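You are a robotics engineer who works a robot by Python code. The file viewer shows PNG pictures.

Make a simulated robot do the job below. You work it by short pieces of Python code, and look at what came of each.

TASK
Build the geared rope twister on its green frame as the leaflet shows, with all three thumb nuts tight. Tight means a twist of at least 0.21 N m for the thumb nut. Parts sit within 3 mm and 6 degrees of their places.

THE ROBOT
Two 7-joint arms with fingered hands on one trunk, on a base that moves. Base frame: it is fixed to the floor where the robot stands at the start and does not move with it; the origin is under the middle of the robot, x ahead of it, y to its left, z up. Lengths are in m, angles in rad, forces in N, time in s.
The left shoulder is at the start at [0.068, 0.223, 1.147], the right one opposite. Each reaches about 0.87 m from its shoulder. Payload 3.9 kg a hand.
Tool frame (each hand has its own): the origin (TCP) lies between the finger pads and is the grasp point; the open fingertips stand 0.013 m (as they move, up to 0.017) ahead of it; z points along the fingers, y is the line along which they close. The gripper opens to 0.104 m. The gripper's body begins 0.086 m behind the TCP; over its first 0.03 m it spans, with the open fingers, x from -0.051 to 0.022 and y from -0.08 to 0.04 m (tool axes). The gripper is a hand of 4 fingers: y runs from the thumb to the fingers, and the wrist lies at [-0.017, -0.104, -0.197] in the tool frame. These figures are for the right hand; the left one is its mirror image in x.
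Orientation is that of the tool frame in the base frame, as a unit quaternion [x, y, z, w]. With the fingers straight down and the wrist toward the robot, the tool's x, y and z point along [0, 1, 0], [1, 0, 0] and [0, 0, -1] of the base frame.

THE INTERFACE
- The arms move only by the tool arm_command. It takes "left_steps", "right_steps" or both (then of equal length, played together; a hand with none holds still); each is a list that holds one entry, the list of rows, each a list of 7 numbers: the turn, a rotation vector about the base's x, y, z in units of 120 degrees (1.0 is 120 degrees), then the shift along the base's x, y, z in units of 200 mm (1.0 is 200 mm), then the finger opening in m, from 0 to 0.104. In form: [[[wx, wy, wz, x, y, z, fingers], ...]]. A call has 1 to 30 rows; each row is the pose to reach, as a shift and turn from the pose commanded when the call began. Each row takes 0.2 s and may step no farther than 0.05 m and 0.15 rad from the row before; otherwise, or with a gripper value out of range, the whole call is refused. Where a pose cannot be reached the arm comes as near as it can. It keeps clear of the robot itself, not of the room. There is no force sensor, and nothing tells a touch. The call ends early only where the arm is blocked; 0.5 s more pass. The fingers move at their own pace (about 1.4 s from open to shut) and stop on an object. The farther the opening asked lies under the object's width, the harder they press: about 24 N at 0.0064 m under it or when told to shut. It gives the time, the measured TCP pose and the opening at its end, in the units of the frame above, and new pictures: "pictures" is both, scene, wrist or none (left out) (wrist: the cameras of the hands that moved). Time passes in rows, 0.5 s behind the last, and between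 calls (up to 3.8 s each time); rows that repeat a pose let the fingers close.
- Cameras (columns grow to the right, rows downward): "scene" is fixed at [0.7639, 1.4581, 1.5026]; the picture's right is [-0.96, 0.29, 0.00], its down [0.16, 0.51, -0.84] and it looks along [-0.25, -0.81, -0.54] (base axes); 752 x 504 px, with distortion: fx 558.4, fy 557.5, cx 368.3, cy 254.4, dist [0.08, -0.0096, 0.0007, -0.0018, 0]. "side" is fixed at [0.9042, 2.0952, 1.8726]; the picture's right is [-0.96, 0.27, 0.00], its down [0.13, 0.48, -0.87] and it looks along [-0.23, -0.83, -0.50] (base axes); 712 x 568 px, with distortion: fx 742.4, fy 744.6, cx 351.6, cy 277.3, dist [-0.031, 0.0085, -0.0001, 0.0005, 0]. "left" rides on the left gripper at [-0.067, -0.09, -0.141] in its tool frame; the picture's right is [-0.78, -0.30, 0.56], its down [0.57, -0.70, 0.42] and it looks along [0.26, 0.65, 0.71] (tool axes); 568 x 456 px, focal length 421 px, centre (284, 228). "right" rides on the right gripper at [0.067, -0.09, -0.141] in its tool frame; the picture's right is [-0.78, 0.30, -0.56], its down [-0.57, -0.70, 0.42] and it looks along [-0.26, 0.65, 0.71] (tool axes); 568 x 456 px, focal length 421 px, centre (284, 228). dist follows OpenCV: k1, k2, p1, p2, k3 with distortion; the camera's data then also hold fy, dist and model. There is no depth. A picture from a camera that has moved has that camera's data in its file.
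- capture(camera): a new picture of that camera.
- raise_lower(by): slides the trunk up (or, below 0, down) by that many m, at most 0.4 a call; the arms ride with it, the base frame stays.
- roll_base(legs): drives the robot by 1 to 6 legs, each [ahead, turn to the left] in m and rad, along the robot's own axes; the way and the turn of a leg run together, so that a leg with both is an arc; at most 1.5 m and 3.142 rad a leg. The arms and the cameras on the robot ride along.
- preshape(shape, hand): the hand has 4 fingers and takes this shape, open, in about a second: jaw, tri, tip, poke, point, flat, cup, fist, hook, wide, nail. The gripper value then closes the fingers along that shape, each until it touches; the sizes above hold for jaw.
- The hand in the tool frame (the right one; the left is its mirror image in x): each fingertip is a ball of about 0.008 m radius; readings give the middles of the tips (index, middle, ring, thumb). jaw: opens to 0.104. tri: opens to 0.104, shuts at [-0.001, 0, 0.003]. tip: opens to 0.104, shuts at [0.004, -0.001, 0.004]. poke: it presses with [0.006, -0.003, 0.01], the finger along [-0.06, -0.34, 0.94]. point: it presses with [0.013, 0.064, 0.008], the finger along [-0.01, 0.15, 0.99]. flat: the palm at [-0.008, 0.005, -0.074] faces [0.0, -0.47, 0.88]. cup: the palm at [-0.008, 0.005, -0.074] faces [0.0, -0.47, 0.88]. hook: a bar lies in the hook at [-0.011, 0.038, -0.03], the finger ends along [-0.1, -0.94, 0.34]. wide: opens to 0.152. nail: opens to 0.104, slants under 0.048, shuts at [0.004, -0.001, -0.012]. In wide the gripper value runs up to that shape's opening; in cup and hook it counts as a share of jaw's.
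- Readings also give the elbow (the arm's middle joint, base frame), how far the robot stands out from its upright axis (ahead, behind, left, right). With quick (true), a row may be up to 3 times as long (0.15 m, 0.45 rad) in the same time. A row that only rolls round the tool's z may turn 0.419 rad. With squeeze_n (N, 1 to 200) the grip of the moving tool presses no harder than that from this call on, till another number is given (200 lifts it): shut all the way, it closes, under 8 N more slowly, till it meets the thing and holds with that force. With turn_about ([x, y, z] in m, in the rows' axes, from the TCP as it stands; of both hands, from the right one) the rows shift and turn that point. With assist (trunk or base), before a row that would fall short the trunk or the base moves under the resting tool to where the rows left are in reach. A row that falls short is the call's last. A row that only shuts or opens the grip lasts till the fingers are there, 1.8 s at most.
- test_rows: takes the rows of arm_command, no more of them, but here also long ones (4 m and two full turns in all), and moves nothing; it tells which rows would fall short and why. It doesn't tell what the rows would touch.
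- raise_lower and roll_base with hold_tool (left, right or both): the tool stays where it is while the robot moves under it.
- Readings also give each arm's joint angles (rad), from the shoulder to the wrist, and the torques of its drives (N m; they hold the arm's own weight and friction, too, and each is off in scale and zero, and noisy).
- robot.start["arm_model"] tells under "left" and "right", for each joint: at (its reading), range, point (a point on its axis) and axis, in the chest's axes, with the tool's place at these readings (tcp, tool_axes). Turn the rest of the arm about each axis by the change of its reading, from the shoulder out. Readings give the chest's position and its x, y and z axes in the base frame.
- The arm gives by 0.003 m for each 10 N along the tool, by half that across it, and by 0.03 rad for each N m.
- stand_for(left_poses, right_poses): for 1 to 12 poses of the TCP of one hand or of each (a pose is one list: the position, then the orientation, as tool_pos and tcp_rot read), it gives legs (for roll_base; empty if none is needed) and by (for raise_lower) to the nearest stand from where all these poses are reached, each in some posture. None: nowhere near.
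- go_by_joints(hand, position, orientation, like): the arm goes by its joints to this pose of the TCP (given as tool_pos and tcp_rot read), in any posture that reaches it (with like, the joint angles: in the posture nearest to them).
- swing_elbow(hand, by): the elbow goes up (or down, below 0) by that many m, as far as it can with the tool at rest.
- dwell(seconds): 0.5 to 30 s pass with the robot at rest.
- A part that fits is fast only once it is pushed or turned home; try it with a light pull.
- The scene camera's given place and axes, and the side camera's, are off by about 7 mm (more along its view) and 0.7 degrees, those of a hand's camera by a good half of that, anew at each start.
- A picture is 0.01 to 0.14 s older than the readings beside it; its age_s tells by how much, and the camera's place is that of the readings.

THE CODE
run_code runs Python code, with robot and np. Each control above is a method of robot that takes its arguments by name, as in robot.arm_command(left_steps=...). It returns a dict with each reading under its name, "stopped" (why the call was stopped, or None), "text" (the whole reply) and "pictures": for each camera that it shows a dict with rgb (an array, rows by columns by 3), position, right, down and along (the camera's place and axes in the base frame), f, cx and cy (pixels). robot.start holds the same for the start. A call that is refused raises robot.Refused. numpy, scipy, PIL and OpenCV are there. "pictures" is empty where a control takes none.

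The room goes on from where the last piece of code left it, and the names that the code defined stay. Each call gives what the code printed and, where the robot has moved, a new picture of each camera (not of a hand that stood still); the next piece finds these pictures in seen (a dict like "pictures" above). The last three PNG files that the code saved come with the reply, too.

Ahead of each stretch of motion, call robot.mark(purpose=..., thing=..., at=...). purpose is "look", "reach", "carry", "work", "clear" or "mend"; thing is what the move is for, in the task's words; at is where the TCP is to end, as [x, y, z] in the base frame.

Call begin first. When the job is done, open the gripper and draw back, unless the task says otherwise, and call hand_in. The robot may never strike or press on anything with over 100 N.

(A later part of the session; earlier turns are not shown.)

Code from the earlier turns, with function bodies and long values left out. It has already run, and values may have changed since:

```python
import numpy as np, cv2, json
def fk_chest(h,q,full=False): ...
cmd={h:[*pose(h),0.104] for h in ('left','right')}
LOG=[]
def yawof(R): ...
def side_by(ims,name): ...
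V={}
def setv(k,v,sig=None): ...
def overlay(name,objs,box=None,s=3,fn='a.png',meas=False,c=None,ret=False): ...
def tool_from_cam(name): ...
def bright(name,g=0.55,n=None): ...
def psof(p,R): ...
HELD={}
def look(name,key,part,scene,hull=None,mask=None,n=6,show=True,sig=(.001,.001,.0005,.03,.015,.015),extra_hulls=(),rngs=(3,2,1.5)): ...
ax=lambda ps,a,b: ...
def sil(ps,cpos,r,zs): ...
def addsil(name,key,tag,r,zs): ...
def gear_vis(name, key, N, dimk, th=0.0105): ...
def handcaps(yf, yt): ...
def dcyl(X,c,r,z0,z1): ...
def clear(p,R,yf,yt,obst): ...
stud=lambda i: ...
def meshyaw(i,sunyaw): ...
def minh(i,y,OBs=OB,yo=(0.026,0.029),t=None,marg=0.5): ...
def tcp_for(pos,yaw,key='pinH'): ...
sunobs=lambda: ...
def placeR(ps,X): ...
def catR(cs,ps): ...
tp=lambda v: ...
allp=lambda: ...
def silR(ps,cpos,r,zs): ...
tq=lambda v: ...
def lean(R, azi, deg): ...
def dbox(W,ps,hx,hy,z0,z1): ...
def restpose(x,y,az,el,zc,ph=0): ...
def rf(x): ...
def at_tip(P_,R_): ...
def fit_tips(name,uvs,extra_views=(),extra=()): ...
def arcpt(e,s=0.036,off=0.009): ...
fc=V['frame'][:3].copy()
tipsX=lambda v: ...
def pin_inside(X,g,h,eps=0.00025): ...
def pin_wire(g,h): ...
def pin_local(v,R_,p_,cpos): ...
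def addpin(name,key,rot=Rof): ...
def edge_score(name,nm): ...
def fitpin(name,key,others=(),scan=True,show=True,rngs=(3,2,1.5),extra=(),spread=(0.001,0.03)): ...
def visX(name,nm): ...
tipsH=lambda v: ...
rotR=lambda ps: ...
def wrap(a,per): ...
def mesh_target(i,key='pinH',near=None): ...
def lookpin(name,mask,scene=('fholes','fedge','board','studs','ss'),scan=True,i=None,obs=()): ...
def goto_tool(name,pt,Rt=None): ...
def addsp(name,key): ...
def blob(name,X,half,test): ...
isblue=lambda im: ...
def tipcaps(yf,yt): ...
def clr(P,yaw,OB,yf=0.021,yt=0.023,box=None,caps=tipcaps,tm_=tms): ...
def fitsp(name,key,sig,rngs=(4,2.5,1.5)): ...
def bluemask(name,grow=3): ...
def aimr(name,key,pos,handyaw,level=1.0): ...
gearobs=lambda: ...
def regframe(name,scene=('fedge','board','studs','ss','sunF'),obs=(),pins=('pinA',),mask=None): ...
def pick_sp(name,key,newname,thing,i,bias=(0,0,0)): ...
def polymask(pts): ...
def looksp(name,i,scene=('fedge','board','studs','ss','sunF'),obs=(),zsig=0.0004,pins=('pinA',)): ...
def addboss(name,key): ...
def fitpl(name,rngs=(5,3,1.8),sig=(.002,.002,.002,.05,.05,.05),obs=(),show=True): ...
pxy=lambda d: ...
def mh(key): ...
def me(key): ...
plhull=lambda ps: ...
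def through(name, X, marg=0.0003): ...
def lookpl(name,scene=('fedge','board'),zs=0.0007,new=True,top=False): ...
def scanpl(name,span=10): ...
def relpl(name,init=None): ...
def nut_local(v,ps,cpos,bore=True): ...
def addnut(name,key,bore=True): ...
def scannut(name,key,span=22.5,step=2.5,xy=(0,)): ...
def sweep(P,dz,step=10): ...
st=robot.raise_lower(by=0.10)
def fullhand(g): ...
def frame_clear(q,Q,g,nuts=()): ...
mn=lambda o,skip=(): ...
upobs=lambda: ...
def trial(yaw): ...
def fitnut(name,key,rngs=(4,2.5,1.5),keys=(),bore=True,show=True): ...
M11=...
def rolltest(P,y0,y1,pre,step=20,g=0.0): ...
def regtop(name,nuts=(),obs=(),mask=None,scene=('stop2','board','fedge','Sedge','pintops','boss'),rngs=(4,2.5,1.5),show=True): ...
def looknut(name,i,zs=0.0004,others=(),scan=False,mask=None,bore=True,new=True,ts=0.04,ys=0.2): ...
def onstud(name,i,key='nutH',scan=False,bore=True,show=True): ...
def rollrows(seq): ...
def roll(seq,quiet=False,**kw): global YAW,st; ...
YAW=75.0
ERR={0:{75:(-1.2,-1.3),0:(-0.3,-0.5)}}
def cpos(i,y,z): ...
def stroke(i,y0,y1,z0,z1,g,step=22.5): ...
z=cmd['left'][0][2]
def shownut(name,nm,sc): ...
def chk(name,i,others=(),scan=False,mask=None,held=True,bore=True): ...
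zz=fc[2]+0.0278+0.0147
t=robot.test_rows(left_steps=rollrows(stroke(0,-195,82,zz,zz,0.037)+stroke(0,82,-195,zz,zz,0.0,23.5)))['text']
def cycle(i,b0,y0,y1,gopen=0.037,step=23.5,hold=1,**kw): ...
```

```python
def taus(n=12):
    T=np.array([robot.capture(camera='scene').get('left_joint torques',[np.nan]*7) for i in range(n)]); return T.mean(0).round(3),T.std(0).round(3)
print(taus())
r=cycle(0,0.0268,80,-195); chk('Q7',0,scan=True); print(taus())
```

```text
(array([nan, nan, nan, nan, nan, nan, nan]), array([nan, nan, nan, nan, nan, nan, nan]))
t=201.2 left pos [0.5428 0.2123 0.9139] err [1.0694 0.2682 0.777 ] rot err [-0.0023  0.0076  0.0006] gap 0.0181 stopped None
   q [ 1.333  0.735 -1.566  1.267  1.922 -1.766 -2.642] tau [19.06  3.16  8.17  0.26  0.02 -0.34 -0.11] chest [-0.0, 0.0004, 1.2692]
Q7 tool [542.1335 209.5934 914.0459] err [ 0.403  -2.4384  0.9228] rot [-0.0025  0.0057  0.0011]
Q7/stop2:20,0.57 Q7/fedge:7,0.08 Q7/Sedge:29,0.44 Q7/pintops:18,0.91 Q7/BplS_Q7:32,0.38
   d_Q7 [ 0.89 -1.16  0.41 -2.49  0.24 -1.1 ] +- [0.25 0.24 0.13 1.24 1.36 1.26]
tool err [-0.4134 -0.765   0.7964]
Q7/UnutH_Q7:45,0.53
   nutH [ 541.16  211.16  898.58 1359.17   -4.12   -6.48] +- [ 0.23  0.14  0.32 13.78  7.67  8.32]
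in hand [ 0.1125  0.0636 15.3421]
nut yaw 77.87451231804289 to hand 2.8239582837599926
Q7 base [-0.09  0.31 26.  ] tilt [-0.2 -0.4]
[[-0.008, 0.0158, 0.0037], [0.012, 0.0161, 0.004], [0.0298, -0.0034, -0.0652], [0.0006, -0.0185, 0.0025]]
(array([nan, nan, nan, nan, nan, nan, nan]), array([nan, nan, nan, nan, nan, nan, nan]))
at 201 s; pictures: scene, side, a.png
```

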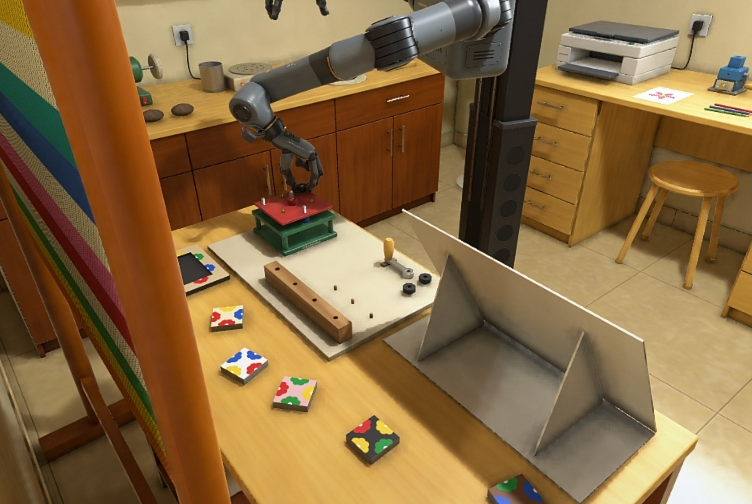

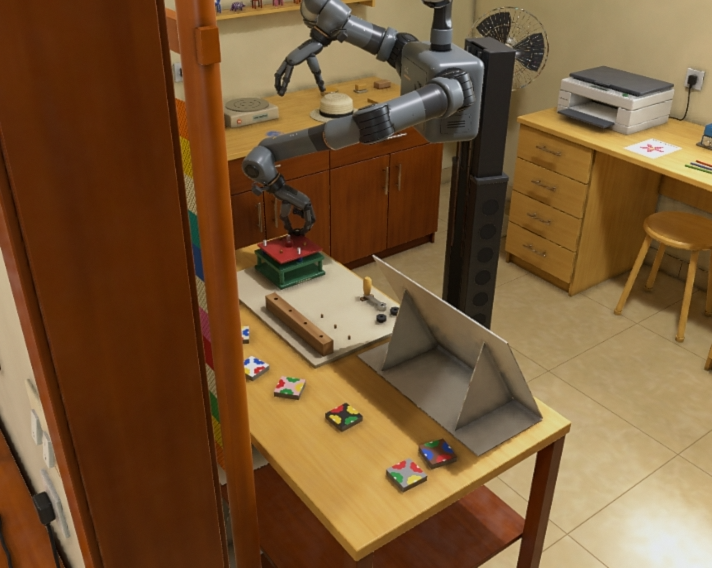

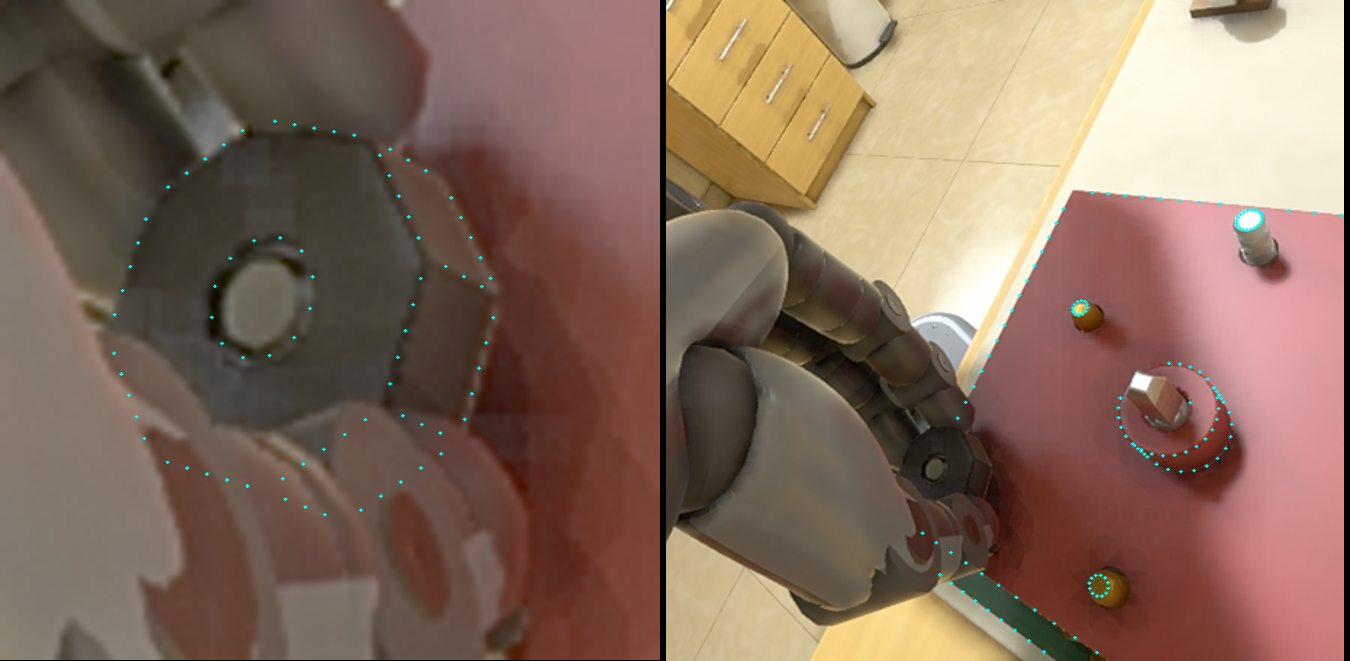

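```python
def lag(name,i,scan=True):
    # the nut's angle against the hand, from the wrist picture alone
    look(name,None,None,[],None,M11); p,R=tool_from_cam(name); t_,Q=HELD['nutH']
    setv('nutH',psof(p+R@t_,R@Q),[.001,.001,.0005,.3,.01,.01])
    if scan: scannut(name,'nutH',step=2.5,xy=(-0.001,0,0.001))
    nm=fitnut(name,'nutH',(2.5,1.5),show=False); print('   tips',(np.array(st['left_fingertips'])[[0,1,3]]*1000).round(1).tolist(),'gap',st['left_finger_gap'],'tau',st['left_joint torques'][4:])
    return overlay(name,[visX(name,nm)],(235,270,345,380),3.5,ret=True,c=bright(name,0.5)),(np.degrees(V['nutH'][3])-yawof(R)+22.5)%45-22.5
r=cycle(0,0.0256,78,-100); ims=[]; im,a0=lag('Q8',0); ims.append(im)
for k in range(3):
    if abs(a0)>8: break
    z=cmd['left'][0][2]; r=roll(stroke(0,YAW,YAW-32,z,z-0.0001,0.0,16)); im,a=lag(f'Q9{k}',0); ims.append(im)
    if abs(a-a0)>4: break
side_by(ims,'a.png')
```

```text
t=210.0 left pos [0.5411 0.2103 0.9121] err [-0.14   -1.1772 -0.1598] rot err [-0.0069  0.0006 -0.0035] gap 0.0168 stopped None
   q [ 1.229  1.159 -1.504  1.557  2.299 -0.988 -1.447] tau [16.61  4.65 10.5  -0.51  0.1   0.23  0.01] chest [-0.0008, 0.0011, 1.266]
Q8 tool [541.2239 210.6561 912.7586] err [-0.0161 -0.8211  0.4988] rot [-0.0059 -0.0023 -0.0057]
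in hand [ 0.0788 -0.4201 15.3679]
nut yaw 175.0580176186958 to hand 5.27879220479025
   tips [[-8.0, 15.8, 3.7], [11.0, 15.0, 2.9], [0.6, -18.5, 2.5]] gap 0.0168 tau [0.1, 0.23, 0.01]
t=211.1 left pos [0.5405 0.2119 0.9132] err [-0.7812  0.076   1.0402] rot err [-0.0043 -0.0017  0.001 ] gap 0.0175 stopped None
   q [ 1.255  0.965 -1.48   1.326  2.258 -1.372 -1.878] tau [18.51  5.71  8.56 -0.34 -0.08  0.09 -0.02] chest [0.0, 0.0007, 1.2697]
Q90 tool [542.2657 210.5914 912.7532] err [ 0.9845 -1.2326  0.5933] rot [-0.0056 -0.0022  0.0022]
in hand [ 0.1     0.0727 15.4223]
nut yaw 141.9824186727757 to hand 3.7501956517327812
   tips [[-8.0, 15.8, 3.7], [11.0, 15.0, 2.9], [0.6, -18.5, 2.5]] gap 0.0175 tau [-0.08, 0.09, -0.02]
t=211.9 left pos [0.5409 0.2122 0.9131] err [-0.5805  0.1715  1.0402] rot err [-0.0029  0.002   0.0027] gap 0.0176 stopped None
   q [ 1.306  0.81  -1.511  1.215  2.124 -1.642 -2.272] tau [19.53  3.58  8.54 -0.38  0.06  0.11 -0.06] chest [-0.0006, 0.0011, 1.2642]
Q91 tool [541.7502 210.5107 911.8357] err [ 0.2697 -1.5179 -0.2242] rot [-0.0026  0.0024  0.0025]
in hand [-0.0562  0.5266 15.5292]
nut yaw 109.33892662197545 to hand 3.0891396508908997
   tips [[-8.0, 15.8, 3.7], [11.0, 15.0, 2.9], [0.6, -18.5, 2.5]] gap 0.0176 tau [0.06, 0.11, -0.06]
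t=212.8 left pos [0.5415 0.2128 0.9125] err [-0.2424  0.7715  0.5402] rot err [-0.0026  0.0049  0.0008] gap 0.0176 stopped None
   q [ 1.333  0.735 -1.566  1.271  1.915 -1.768 -2.651] tau [18.61  3.22  8.61 -0.31 -0.04 -0.36 -0.12] chest [0.0001, 0.0006, 1.2679]
Q92 tool [541.3846 210.9362 913.1165] err [-0.3577 -1.0924  1.1567] rot [-0.0027  0.0082  0.0018]
in hand [-0.2249  0.2593 15.4237]
nut yaw 77.65057461646337 to hand 3.4448341900197335
   tips [[-8.0, 15.8, 3.7], [11.0, 15.0, 2.9], [0.6, -18.5, 2.5]] gap 0.0176 tau [-0.04, -0.36, -0.12]
at 213 s; pictures: scene, side, a.png
```

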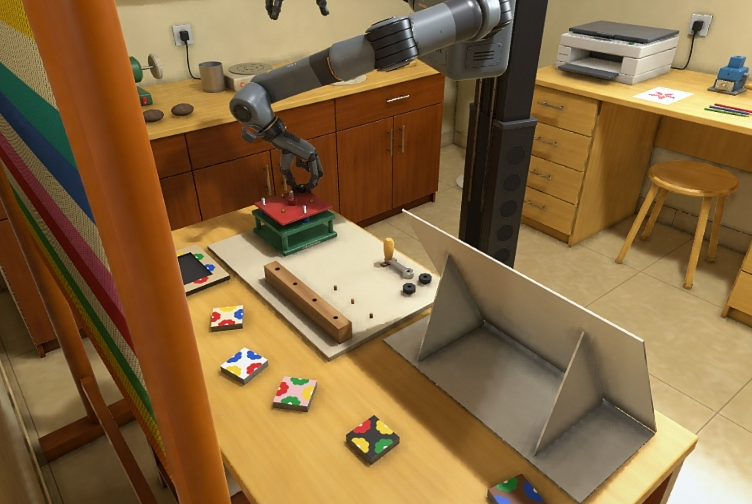

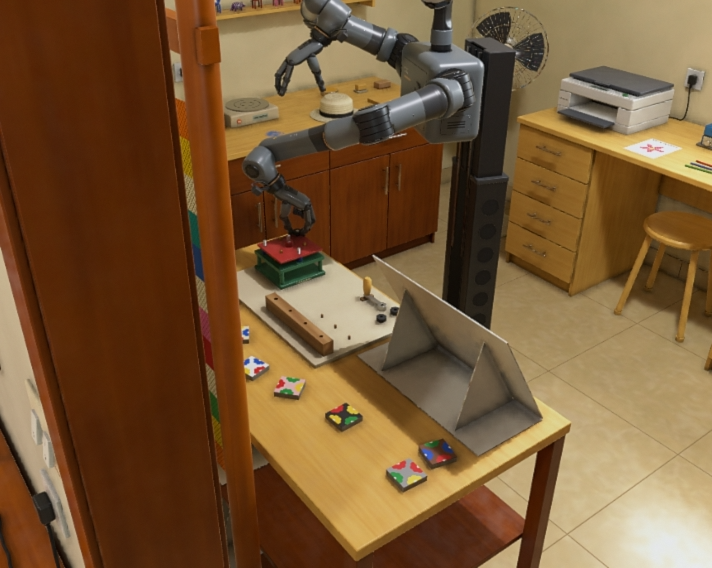

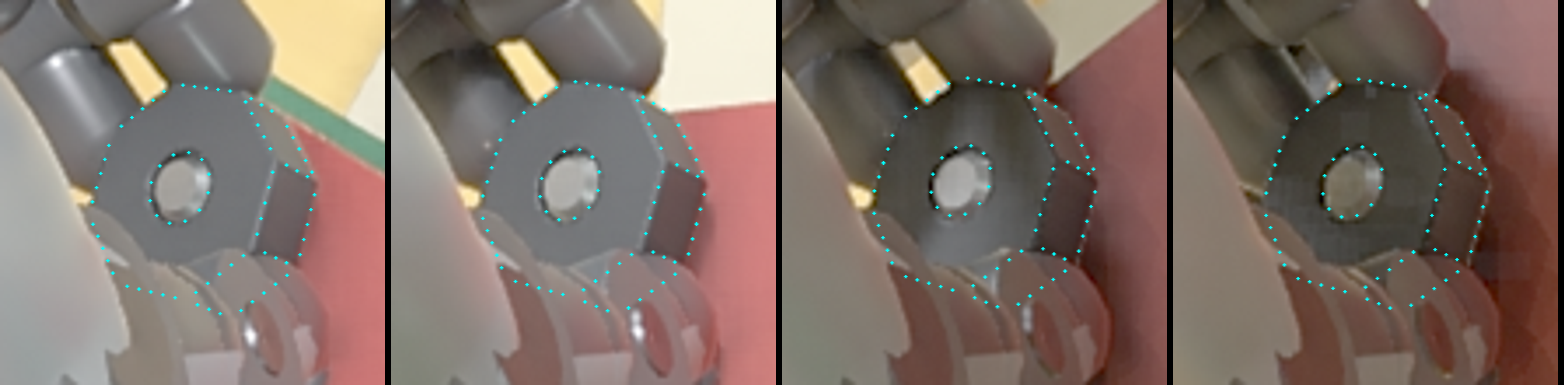

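```python
r=cycle(0,0.0246,77.5,45,step=16.5); ims=[]; im,a0=lag('R1',0); ims.append(im)
for k in range(7):
    if abs(a0)>7.5: break
    z=cmd['left'][0][2]; r=roll(stroke(0,YAW,YAW-30,z,z-0.0001,0.0,15)); im,a=lag(f'R2{k}',0); ims.append(im)
    if abs(a-a0)>4: break
side_by(ims[-4:],'a.png')
```

```text
t=219.2 left pos [0.5429 0.2102 0.9115] err [ 0.2356 -1.1407 -0.265 ] rot err [ 0.0088  0.0018 -0.0005] gap 0.0214 stopped None
   q [ 1.021  1.084 -1.508  2.046  0.6   -1.517  2.169] tau [13.55  4.97  9.3   1.76 -1.25 -0.28  0.05] chest [0.0001, 0.0004, 1.2677]
R1 tool [540.7953 211.3483 912.3865] err [-1.8691  0.0076  0.6215] rot [ 0.0079  0.0029 -0.0003]
in hand [-0.3781  0.332  15.0308]
nut yaw -40.38517020684591 to hand 4.528919273654566
   tips [[-8.6, 16.0, 2.7], [11.8, 15.7, 2.7], [-0.1, -18.9, 1.9]] gap 0.0214 tau [-1.25, -0.28, 0.05]
t=220.1 left pos [0.5406 0.2099 0.9108] err [-1.4706 -0.9395 -0.865 ] rot err [0.0053 0.0011 0.003 ] gap 0.0194 stopped None
   q [ 1.009  1.26  -1.576  2.119  0.431 -1.108  1.792] tau [11.94  5.69  8.53  1.73 -1.1  -0.05 -0.1 ] chest [0.0005, 0.0001, 1.2683]
R20 tool [541.2333 210.8543 912.3339] err [-0.8373  0.0148  0.6689] rot [ 0.0076 -0.0002  0.0035]
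in hand [-0.7172  0.395  14.6492]
nut yaw -70.52706880454976 to hand 4.167966585885367
   tips [[-7.7, 16.9, 5.0], [10.8, 15.6, 3.5], [-0.1, -18.9, 1.9]] gap 0.0194 tau [-1.1, -0.05, -0.1]
t=221.0 left pos [0.5402 0.21   0.9107] err [-1.5016 -0.6795 -0.865 ] rot err [ 0.0023 -0.0076  0.0006] gap 0.0195 stopped None
   q [ 1.044  1.381 -1.644  2.089  0.436 -0.639  1.34 ] tau [12.01  5.73  9.15  0.98 -0.89  0.31  0.01] chest [0.0, 0.0004, 1.2683]
R21 tool [543.1495 212.4234 910.8184] err [ 1.4479  1.7439 -0.7466] rot [ 0.0054 -0.01    0.0013]
in hand [-0.7717  0.3719 14.3556]
nut yaw -100.5496689314029 to hand 4.270266397231794
   tips [[-7.7, 16.9, 5.0], [10.8, 15.6, 3.5], [-0.1, -18.9, 1.9]] gap 0.0195 tau [-0.89, 0.31, 0.01]
t=221.8 left pos [0.5404 0.2099 0.9103] err [-1.2544 -0.9607 -1.165 ] rot err [-0.0029 -0.0025  0.0058] gap 0.0206 stopped None
   q [ 1.442  1.367 -2.044  2.009  1.002 -0.201  0.546] tau [13.56  2.84  8.63  0.24 -0.43  0.73  0.04] chest [0.0006, -0.0004, 1.2657]
R22 tool [543.1257 210.0219 911.306 ] err [ 1.4713 -0.8387 -0.1591] rot [-0.0051 -0.0035  0.0062]
in hand [-0.7351 -0.1413 14.1979]
nut yaw -129.09702845311165 to hand 5.4456699759974185
   tips [[-8.2, 15.7, 4.1], [11.0, 15.7, 3.4], [-0.1, -18.9, 1.9]] gap 0.0206 tau [-0.43, 0.73, 0.04]
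t=223.2 left pos [0.5419 0.2113 0.9113] err [ 0.5467  0.1255 -0.065 ] rot err [-0.0063 -0.0014  0.0032] gap 0.0199 stopped None
   q [ 1.288  1.283 -1.653  1.77   2.19  -0.606 -0.993] tau [15.12  4.65  8.62  0.3  -0.18  0.23 -0.06] chest [-0.0003, -0.0007, 1.2713]
R23 tool [541.7234 210.6003 912.4512] err [ 0.3701 -0.5742  1.0862] rot [-0.0058 -0.0012  0.0014]
in hand [-1.3107  0.0621 14.1398]
nut yaw -152.88873427573674 to hand 11.927153756800521
   tips [[-7.9, 17.5, 3.5], [10.1, 15.8, 3.9], [-0.5, -19.8, 3.1]] gap 0.0199 tau [-0.18, 0.23, -0.06]
at 223 s; pictures: scene, left, side, a.png
```

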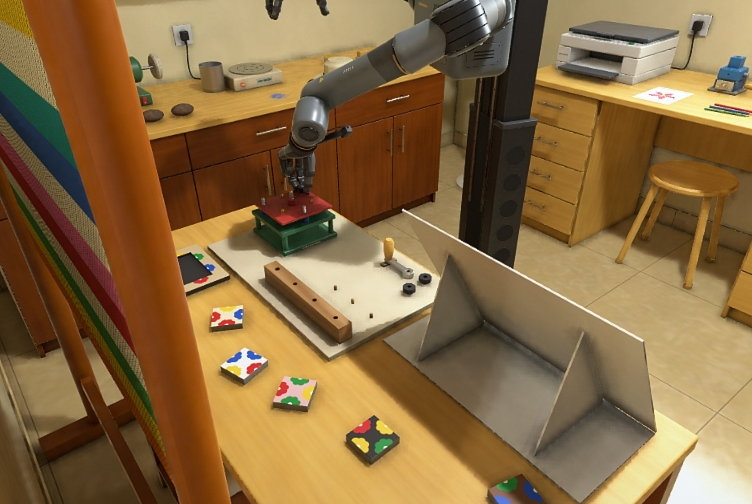

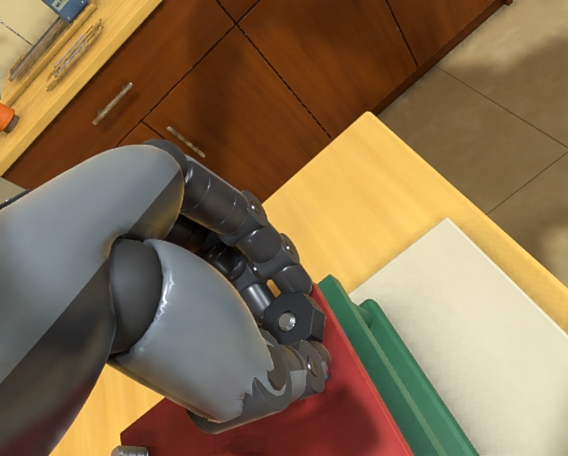

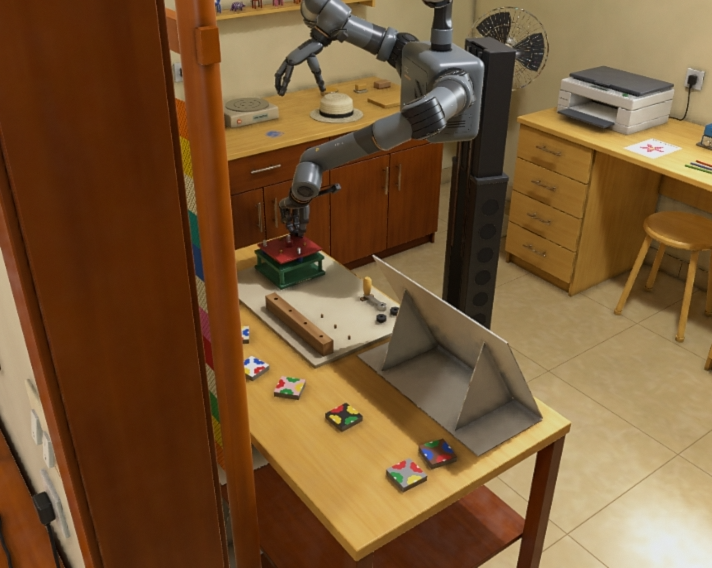

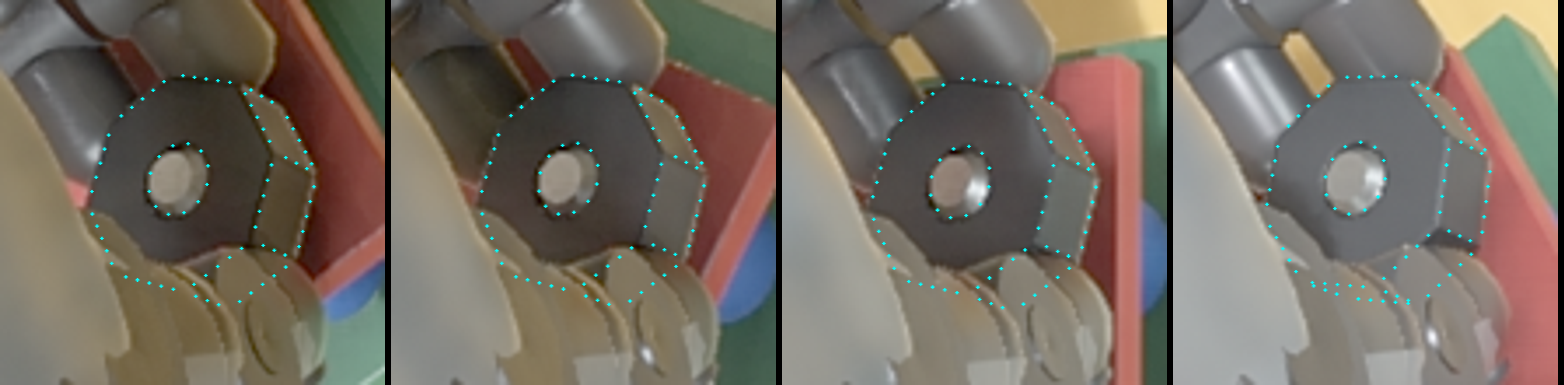

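```python
import inspect
im,a=lag('R24',0); print(a); side_by([im],'a.png')
```

```text
R24 tool [541.7234 210.6003 912.4512] err [ 0.3701 -0.5742  1.0862] rot [-0.0058 -0.0012  0.0014]
in hand [-1.2487  0.1248 14.0968]
nut yaw -152.88468738902728 to hand 11.931200643509982
   tips [[-7.9, 17.5, 3.5], [10.1, 15.8, 3.9], [-0.5, -19.8, 3.1]] gap 0.0199 tau [-0.18, 0.23, -0.06]
11.931200643509982
at 223 s; pictures: a.png
```

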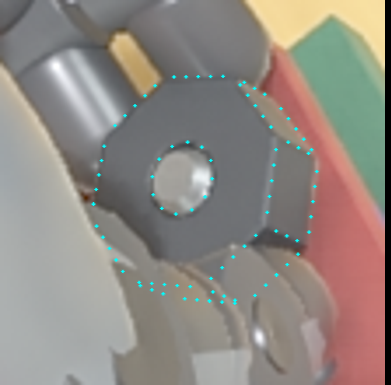

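```python
def tz_sens():
    q=np.array(st['left_joint angles']); pp,RR,pts,axs=fk_chest('left',q,True); return axs[:,2]
print(tz_sens().round(2))
for h,tag,c,r in LOG[-12:]: print(r['time'],round(yawof(c[1]),1),r['left_joint torques'],r['left_finger_gap'],np.round(r['left_joint angles'],2))
robot.mark(purpose='work',thing='first thumb nut',at=[float(x) for x in cmd['left'][0]])
z=cmd['left'][0][2]
roll(stroke(0,YAW,-90,z,z,0.0,15))
im,a=lag('R25',0); print(tz_sens().round(2), st['left_joint torques']); side_by([im],'a.png')
```

```text
[-0.3   0.92 -0.1  -0.88  0.47  0.51  0.8 ]
182.7 165.1 [18.74, 2.58, 8.42, 1.04, 0.35, -0.18, -0.1] 0.0177 [ 1.27  0.74 -1.45  1.28  1.85 -1.83 -2.62]
191.9 165.1 [18.77, 2.47, 8.52, 0.89, 0.17, 0.0, -0.18] 0.018 [ 1.29  0.74 -1.48  1.27  1.87 -1.81 -2.63]
201.2 165.1 [19.06, 3.16, 8.17, 0.26, 0.02, -0.34, -0.11] 0.0181 [ 1.33  0.74 -1.57  1.27  1.92 -1.77 -2.64]
210.0 -99.9 [16.61, 4.65, 10.5, -0.51, 0.1, 0.23, 0.01] 0.0168 [ 1.23  1.16 -1.5   1.56  2.3  -0.99 -1.45]
211.1 -131.9 [18.51, 5.71, 8.56, -0.34, -0.08, 0.09, -0.02] 0.0175 [ 1.25  0.96 -1.48  1.33  2.26 -1.37 -1.88]
211.9 -163.9 [19.53, 3.58, 8.54, -0.38, 0.06, 0.11, -0.06] 0.0176 [ 1.31  0.81 -1.51  1.22  2.12 -1.64 -2.27]
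212.8 164.1 [18.61, 3.22, 8.61, -0.31, -0.04, -0.36, -0.12] 0.0176 [ 1.33  0.74 -1.57  1.27  1.92 -1.77 -2.65]
219.2 45.1 [13.55, 4.97, 9.3, 1.76, -1.25, -0.28, 0.05] 0.0214 [ 1.02  1.08 -1.51  2.05  0.6  -1.52  2.17]
220.1 15.1 [11.94, 5.69, 8.53, 1.73, -1.1, -0.05, -0.1] 0.0194 [ 1.01  1.26 -1.58  2.12  0.43 -1.11  1.79]
221.0 -14.9 [12.01, 5.73, 9.15, 0.98, -0.89, 0.31, 0.01] 0.0195 [ 1.04  1.38 -1.64  2.09  0.44 -0.64  1.34]
221.8 -44.9 [13.56, 2.84, 8.63, 0.24, -0.43, 0.73, 0.04] 0.0206 [ 1.44  1.37 -2.04  2.01  1.   -0.2   0.55]
223.2 -74.9 [15.12, 4.65, 8.62, 0.3, -0.18, 0.23, -0.06] 0.0199 [ 1.29  1.28 -1.65  1.77  2.19 -0.61 -0.99]
t=224.0 left pos [0.5405 0.2116 0.9114] err [-0.7694  0.2443  0.035 ] rot err [-0.0067 -0.0043  0.0062] gap 0.0193 stopped None
   q [ 1.223  1.218 -1.532  1.646  2.264 -0.833 -1.279] tau [15.35  4.95  9.65 -0.43 -0.05  0.02 -0.18] chest [-0.0005, -0.0008, 1.2712]
R25 tool [541.3492 210.7678 911.2221] err [ 0.0797 -0.5879 -0.143 ] rot [-0.0082 -0.0035  0.0072]
in hand [ 0.0541  0.2099 14.1467]
nut yaw -159.99027689095948 to hand 19.493733336247217
   tips [[-8.5, 15.8, 2.9], [10.1, 15.8, 3.9], [-0.5, -19.8, 3.1]] gap 0.0193 tau [-0.05, 0.02, -0.18]
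[-0.3   0.9  -0.04 -0.91  0.4   0.58  0.8 ] [15.35, 4.95, 9.65, -0.43, -0.05, 0.02, -0.18]
at 224 s; pictures: scene, left, side, a.png
```

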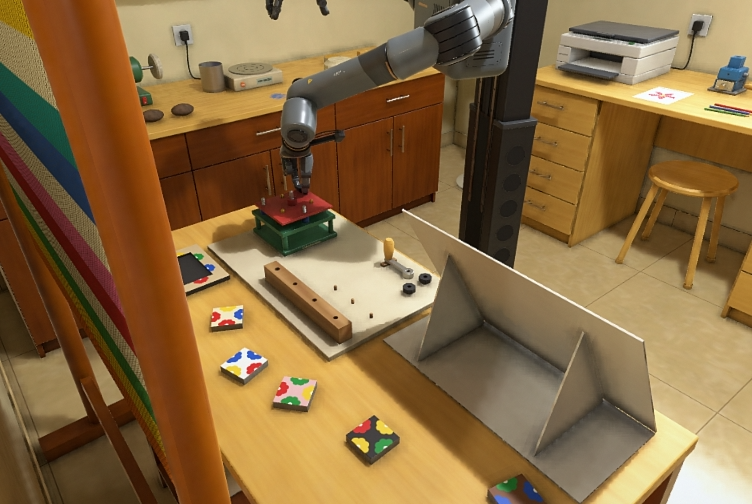

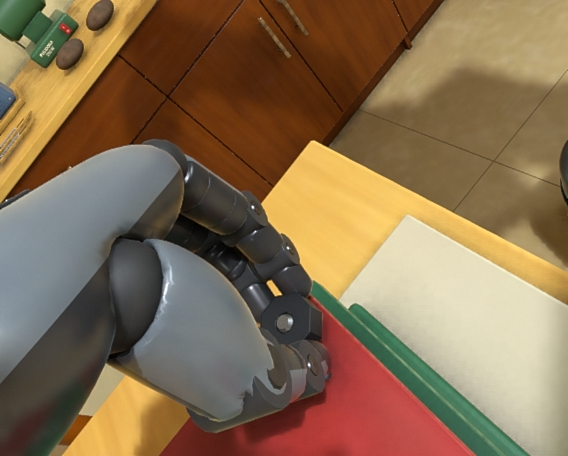

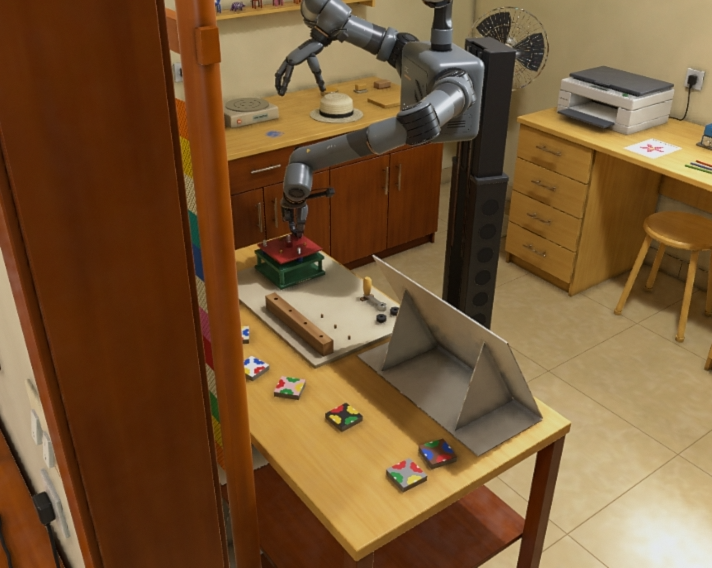

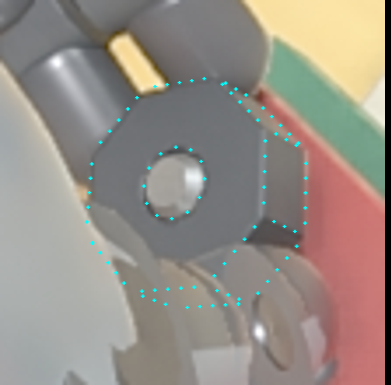

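```python
z=cmd['left'][0][2]
roll([(cmd['left'][0],YAW,0.0)]*2+stroke(0,YAW,-102,z,z,0.0,6),squeeze_n=24)
im,a=lag('R26',0); print(tz_sens().round(2), st['left_joint torques']); side_by([im],'a.png')
```

```text
t=225.2 left pos [0.5404 0.2119 0.9111] err [-0.8367  0.3988 -0.265 ] rot err [-0.0087  0.0029  0.0053] gap 0.0182 stopped None
   q [ 1.203  1.148 -1.477  1.543  2.281 -1.014 -1.464] tau [18.05  4.38 11.18  0.1   0.21  0.46 -0.33] chest [0.0, -0.0004, 1.2712]
R26 tool [541.8459 211.1597 912.0997] err [ 0.6092 -0.3415  0.7346] rot [-0.0089  0.001   0.0073]
in hand [ 0.7462  0.7171 14.3429]
nut yaw -171.58416589985353 to hand 19.89557512727592
   tips [[-8.5, 15.8, 2.9], [10.1, 15.8, 3.9], [-1.4, -18.1, 1.3]] gap 0.0182 tau [0.21, 0.46, -0.33]
[-0.3   0.89  0.01 -0.93  0.37  0.6   0.8 ] [18.05, 4.38, 11.18, 0.1, 0.21, 0.46, -0.33]
at 225 s; pictures: scene, left, side, a.png
```

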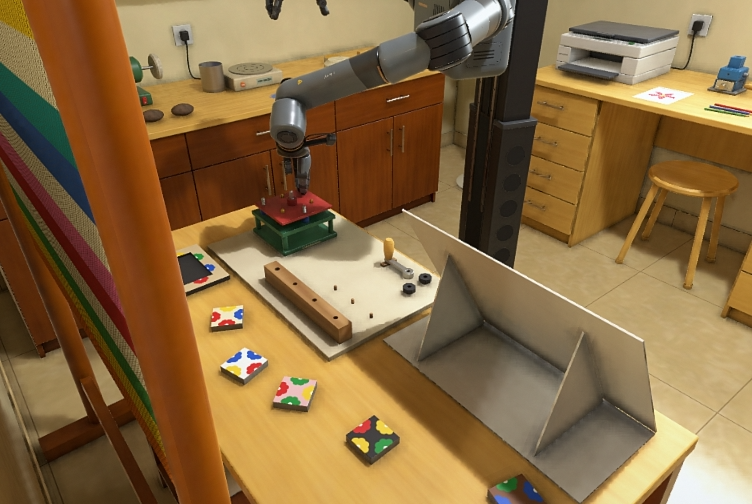

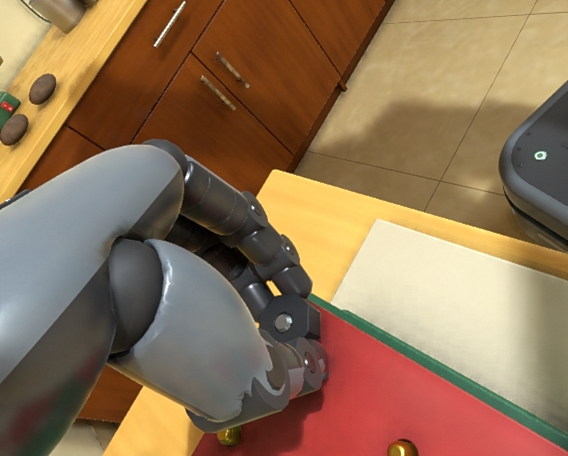

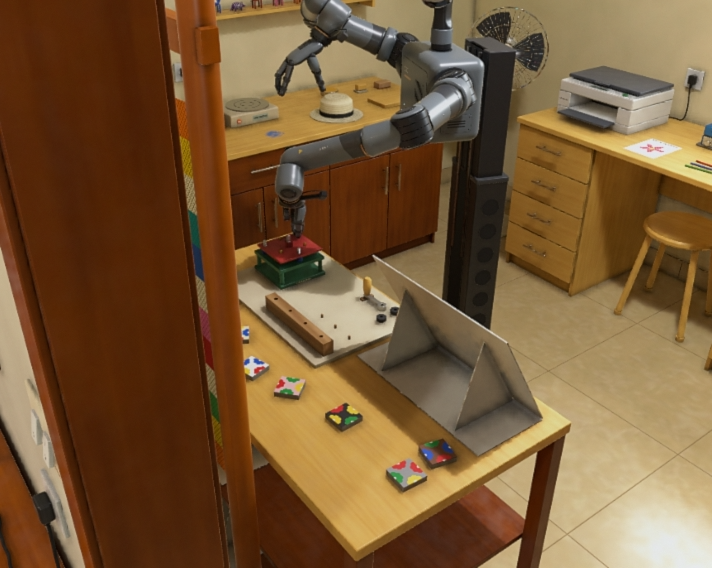

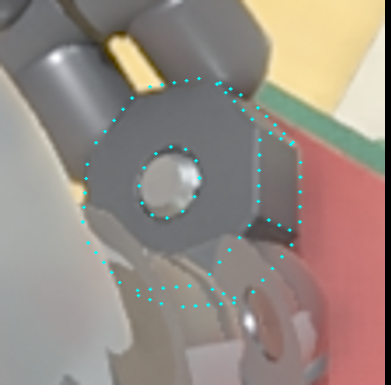

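```python
def sens6():
    q=np.array(st['left_joint angles']); pp,RR,pts,axs=fk_chest('left',q,True); pn=pp+RR@np.array([0,0,0.004])
    return np.c_[np.cross(axs,pn-pts),axs]
print(sens6().round(3))
T=[]
for k in range(3):
    r=robot.dwell(seconds=0.5); T.append(r['left_joint torques'])
print(np.array(T), r['left_fingertips'], r['left_finger_gap'])
```

```text
[[ 0.363 -0.139  0.449  0.    -0.955 -0.296]
 [ 0.11   0.536  0.122  0.359 -0.276  0.891]
 [ 0.295 -0.229  0.359 -0.617 -0.787  0.005]
 [-0.284 -0.339  0.008 -0.292  0.223 -0.93 ]
 [-0.112 -0.185  0.052 -0.747  0.553  0.368]
 [ 0.211 -0.075 -0.003 -0.262 -0.754  0.603]
 [-0.039 -0.006  0.01   0.124  0.593  0.795]]
[[18.21  4.57 11.03  0.32  0.19  0.48 -0.28]
 [18.19  4.73 11.11  0.28  0.24  0.54 -0.32]
 [18.09  4.7  11.16  0.2   0.23  0.53 -0.3 ]] [[-0.0085, 0.0158, 0.0029], [0.0101, 0.0158, 0.0039], [0.0306, -0.0053, -0.0642], [-0.0014, -0.0181, 0.0013]] 0.0179
at 227 s; pictures: scene, side
```

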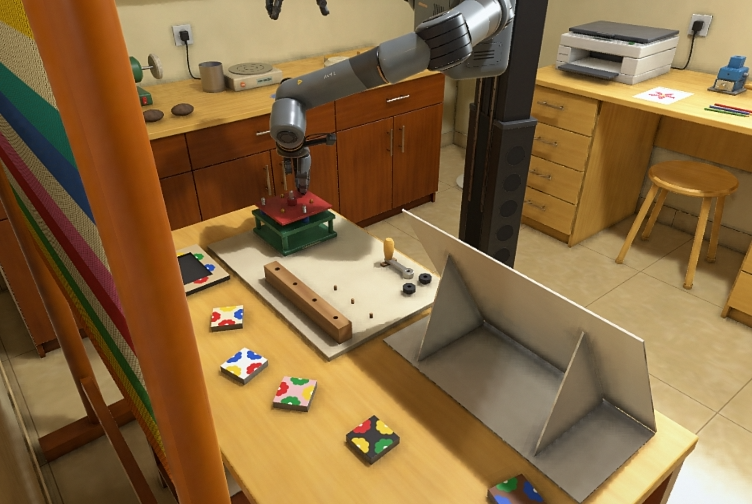

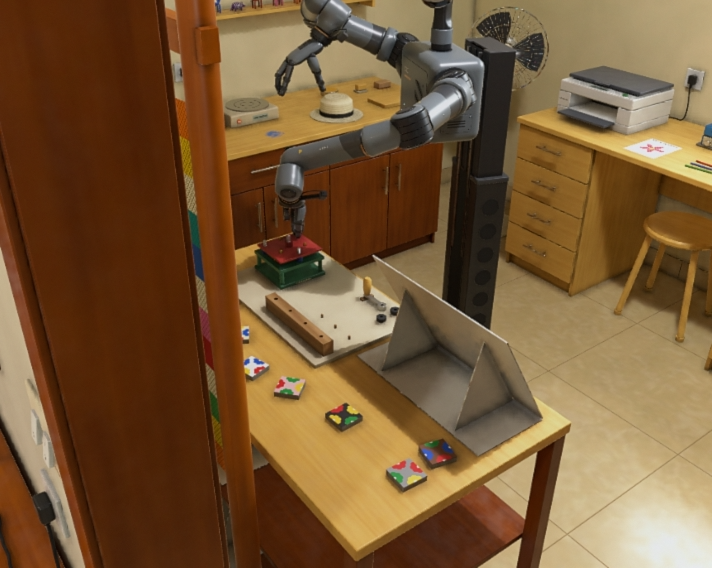

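```python
roll(stroke(0,YAW,-114,z,z,0.0,6))
im,a=lag('R27',0); print(sens6()[4:].round(3), st['left_joint torques']); side_by([im],'a.png')
```

```text
t=227.5 left pos [0.5405 0.2123 0.9111] err [-0.7339  0.6596 -0.265 ] rot err [-0.0045  0.0034  0.0082] gap 0.0178 stopped None
   q [ 1.218  1.075 -1.471  1.447  2.285 -1.168 -1.632] tau [18.25  4.18 10.73 -0.02  0.17  0.14 -0.4 ] chest [-0.0001, -0.0004, 1.2715]
R27 tool [541.8418 211.1005 911.5799] err [ 0.6079 -0.5398  0.2149] rot [-0.0036  0.002   0.0105]
in hand [ 1.0311  0.8618 14.5694]
nut yaw 178.35721109831647 to hand 21.652558051223878
   tips [[-8.5, 15.8, 2.9], [10.1, 15.8, 3.9], [-1.4, -18.1, 1.3]] gap 0.0178 tau [0.17, 0.14, -0.4]
[[-0.113 -0.196  0.055 -0.765  0.539  0.352]
 [ 0.205 -0.086 -0.021 -0.256 -0.756  0.602]
 [-0.039  0.002  0.01   0.243  0.553  0.797]] [18.25, 4.18, 10.73, -0.02, 0.17, 0.14, -0.4]
at 227 s; pictures: scene, left, side, a.png
```

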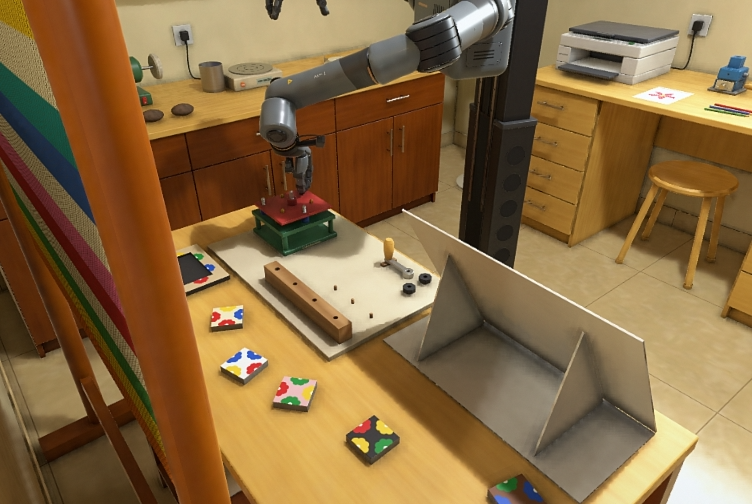

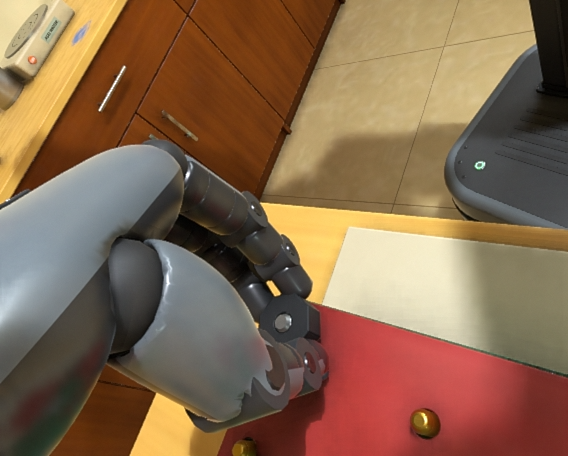

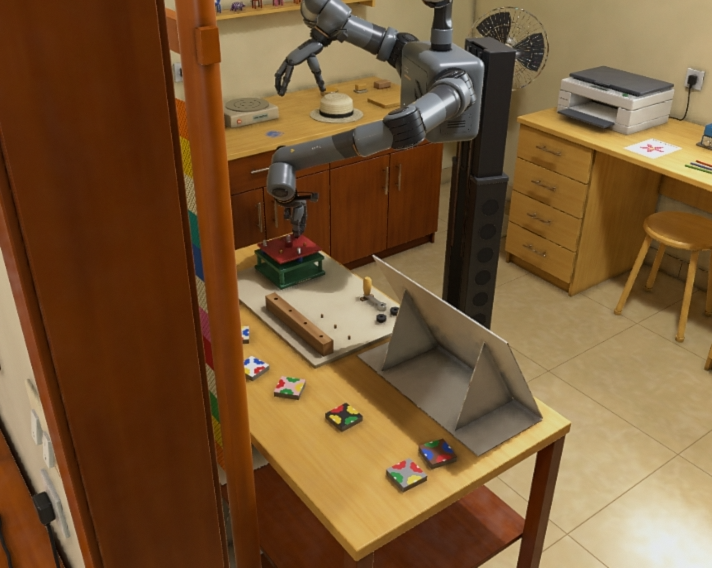

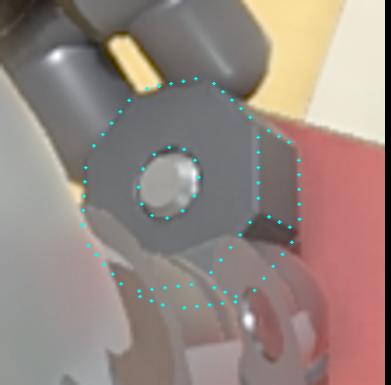

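```python
print(len(LOG))
D_=[]
prevq=None
for h,tag,c,r in LOG:
    if h!='left': continue
    q=np.array(r['left_joint angles']); D_.append((r['time'],q,np.array(r['left_joint torques']),r['left_tool_pos'][2],r['left_finger_gap'],np.zeros(7) if prevq is None else q-prevq,tag,yawof(c[1]))); prevq=q
def feats(q,dq,j):
    pp,RR,pts,axs=fk_chest('left',q,True); g=np.array([0,0,9.81])
    f=[axs[j]@np.cross(pp-pts[j],g)]+[axs[j]@np.cross(RR[:,k],g) for k in range(3)]
    return f
free=[d for d in D_ if d[0]<170 and d[3]>0.90]
print(len(free))
COEF={}
for j in (4,5,6):
    A=np.array([feats(d[1],d[5],j)+[1,np.tanh(d[5][j]/0.01)] for d in free]); y=np.array([d[2][j] for d in free])
    x=np.linalg.lstsq(A,y,rcond=1e-3)[0]; res=y-A@x; COEF[j]=x; print(j,x.round(3),res.std().round(3))
for d in D_[-24:]:
    print(d[0],round(d[7]),[round(d[2][j]-np.array(feats(d[1],d[5],j)+[1,0])@COEF[j],2) for j in (4,5,6)],np.sign(d[5][4:]))
sc=regtop('R27',['nutH'],rngs=(6,3,1.5)); print(V['d_R27'])
```

```text
116
53
4 [ 1.696  0.031 -0.09  -0.198  0.257  0.053] 0.117
5 [ 0.02  -0.006  0.063  0.07   0.126  0.028] 0.171
6 [-0.     0.005  0.008 -0.006  0.036  0.01 ] 0.043
166.2 95 [np.float64(-0.01), np.float64(-0.11), np.float64(-0.03)] [ 1. -1. -1.]
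167.8 75 [np.float64(0.05), np.float64(0.01), np.float64(0.05)] [ 1. -1. -1.]
168.4 75 [np.float64(0.06), np.float64(-0.08), np.float64(-0.04)] [ 1. -1. -1.]
169.0 75 [np.float64(-0.07), np.float64(0.02), np.float64(0.04)] [0. 1. 1.]
169.5 75 [np.float64(-0.15), np.float64(-0.01), np.float64(0.02)] [0. 1. 1.]
170.0 75 [np.float64(-0.14), np.float64(0.06), np.float64(0.06)] [0. 1. 1.]
170.3 75 [np.float64(0.26), np.float64(-0.54), np.float64(-0.1)] [-1.  1.  1.]
172.3 -45 [np.float64(-0.04), np.float64(-0.33), np.float64(-0.1)] [ 1.  1. -1.]
174.3 165 [np.float64(0.46), np.float64(0.35), np.float64(-0.17)] [ 1. -1. -1.]
182.7 165 [np.float64(0.58), np.float64(0.27), np.float64(-0.11)] [ 1.  1. -1.]
191.9 165 [np.float64(0.39), np.float64(0.45), np.float64(-0.19)] [ 1.  1. -1.]
201.2 165 [np.float64(0.24), np.float64(0.12), np.float64(-0.12)] [ 1.  1. -1.]
210.0 -100 [np.float64(-0.15), np.float64(0.07), np.float64(0.0)] [1. 1. 1.]
211.1 -132 [np.float64(-0.38), np.float64(0.2), np.float64(-0.03)] [-1. -1. -1.]
211.9 -164 [np.float64(-0.02), np.float64(0.43), np.float64(-0.07)] [-1. -1. -1.]
212.8 164 [np.float64(0.19), np.float64(0.1), np.float64(-0.13)] [-1. -1. -1.]
219.2 45 [np.float64(-0.01), np.float64(-0.08), np.float64(0.04)] [-1.  1.  1.]
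220.1 15 [np.float64(0.06), np.float64(-0.08), np.float64(-0.11)] [-1.  1. -1.]
221.0 -15 [np.float64(-0.03), np.float64(-0.01), np.float64(0.0)] [ 1.  1. -1.]
221.8 -45 [np.float64(0.1), np.float64(0.03), np.float64(0.03)] [ 1.  1. -1.]
223.2 -75 [np.float64(-0.1), np.float64(-0.2), np.float64(-0.07)] [ 1. -1. -1.]
224.0 -90 [np.float64(-0.18), np.float64(-0.25), np.float64(-0.19)] [ 1. -1. -1.]
225.2 -102 [np.float64(-0.05), np.float64(0.31), np.float64(-0.34)] [ 1. -1. -1.]
227.5 -114 [np.float64(-0.14), np.float64(0.11), np.float64(-0.41)] [ 1. -1. -1.]
R27/Sedge:15,0.25 R27/pintops:20,0.94
   d_R27 [ 0.41 -0.78 -0.29 -0.44 -0.43  1.99] +- [0.31 0.29 0.31 1.62 1.69 1.58]
tool err [-0.4103 -0.3776  0.4594]
[ 0.0004 -0.0008 -0.0003 -0.0004 -0.0004  0.002 ]
at 227 s; pictures: none, as the robot has not moved
```

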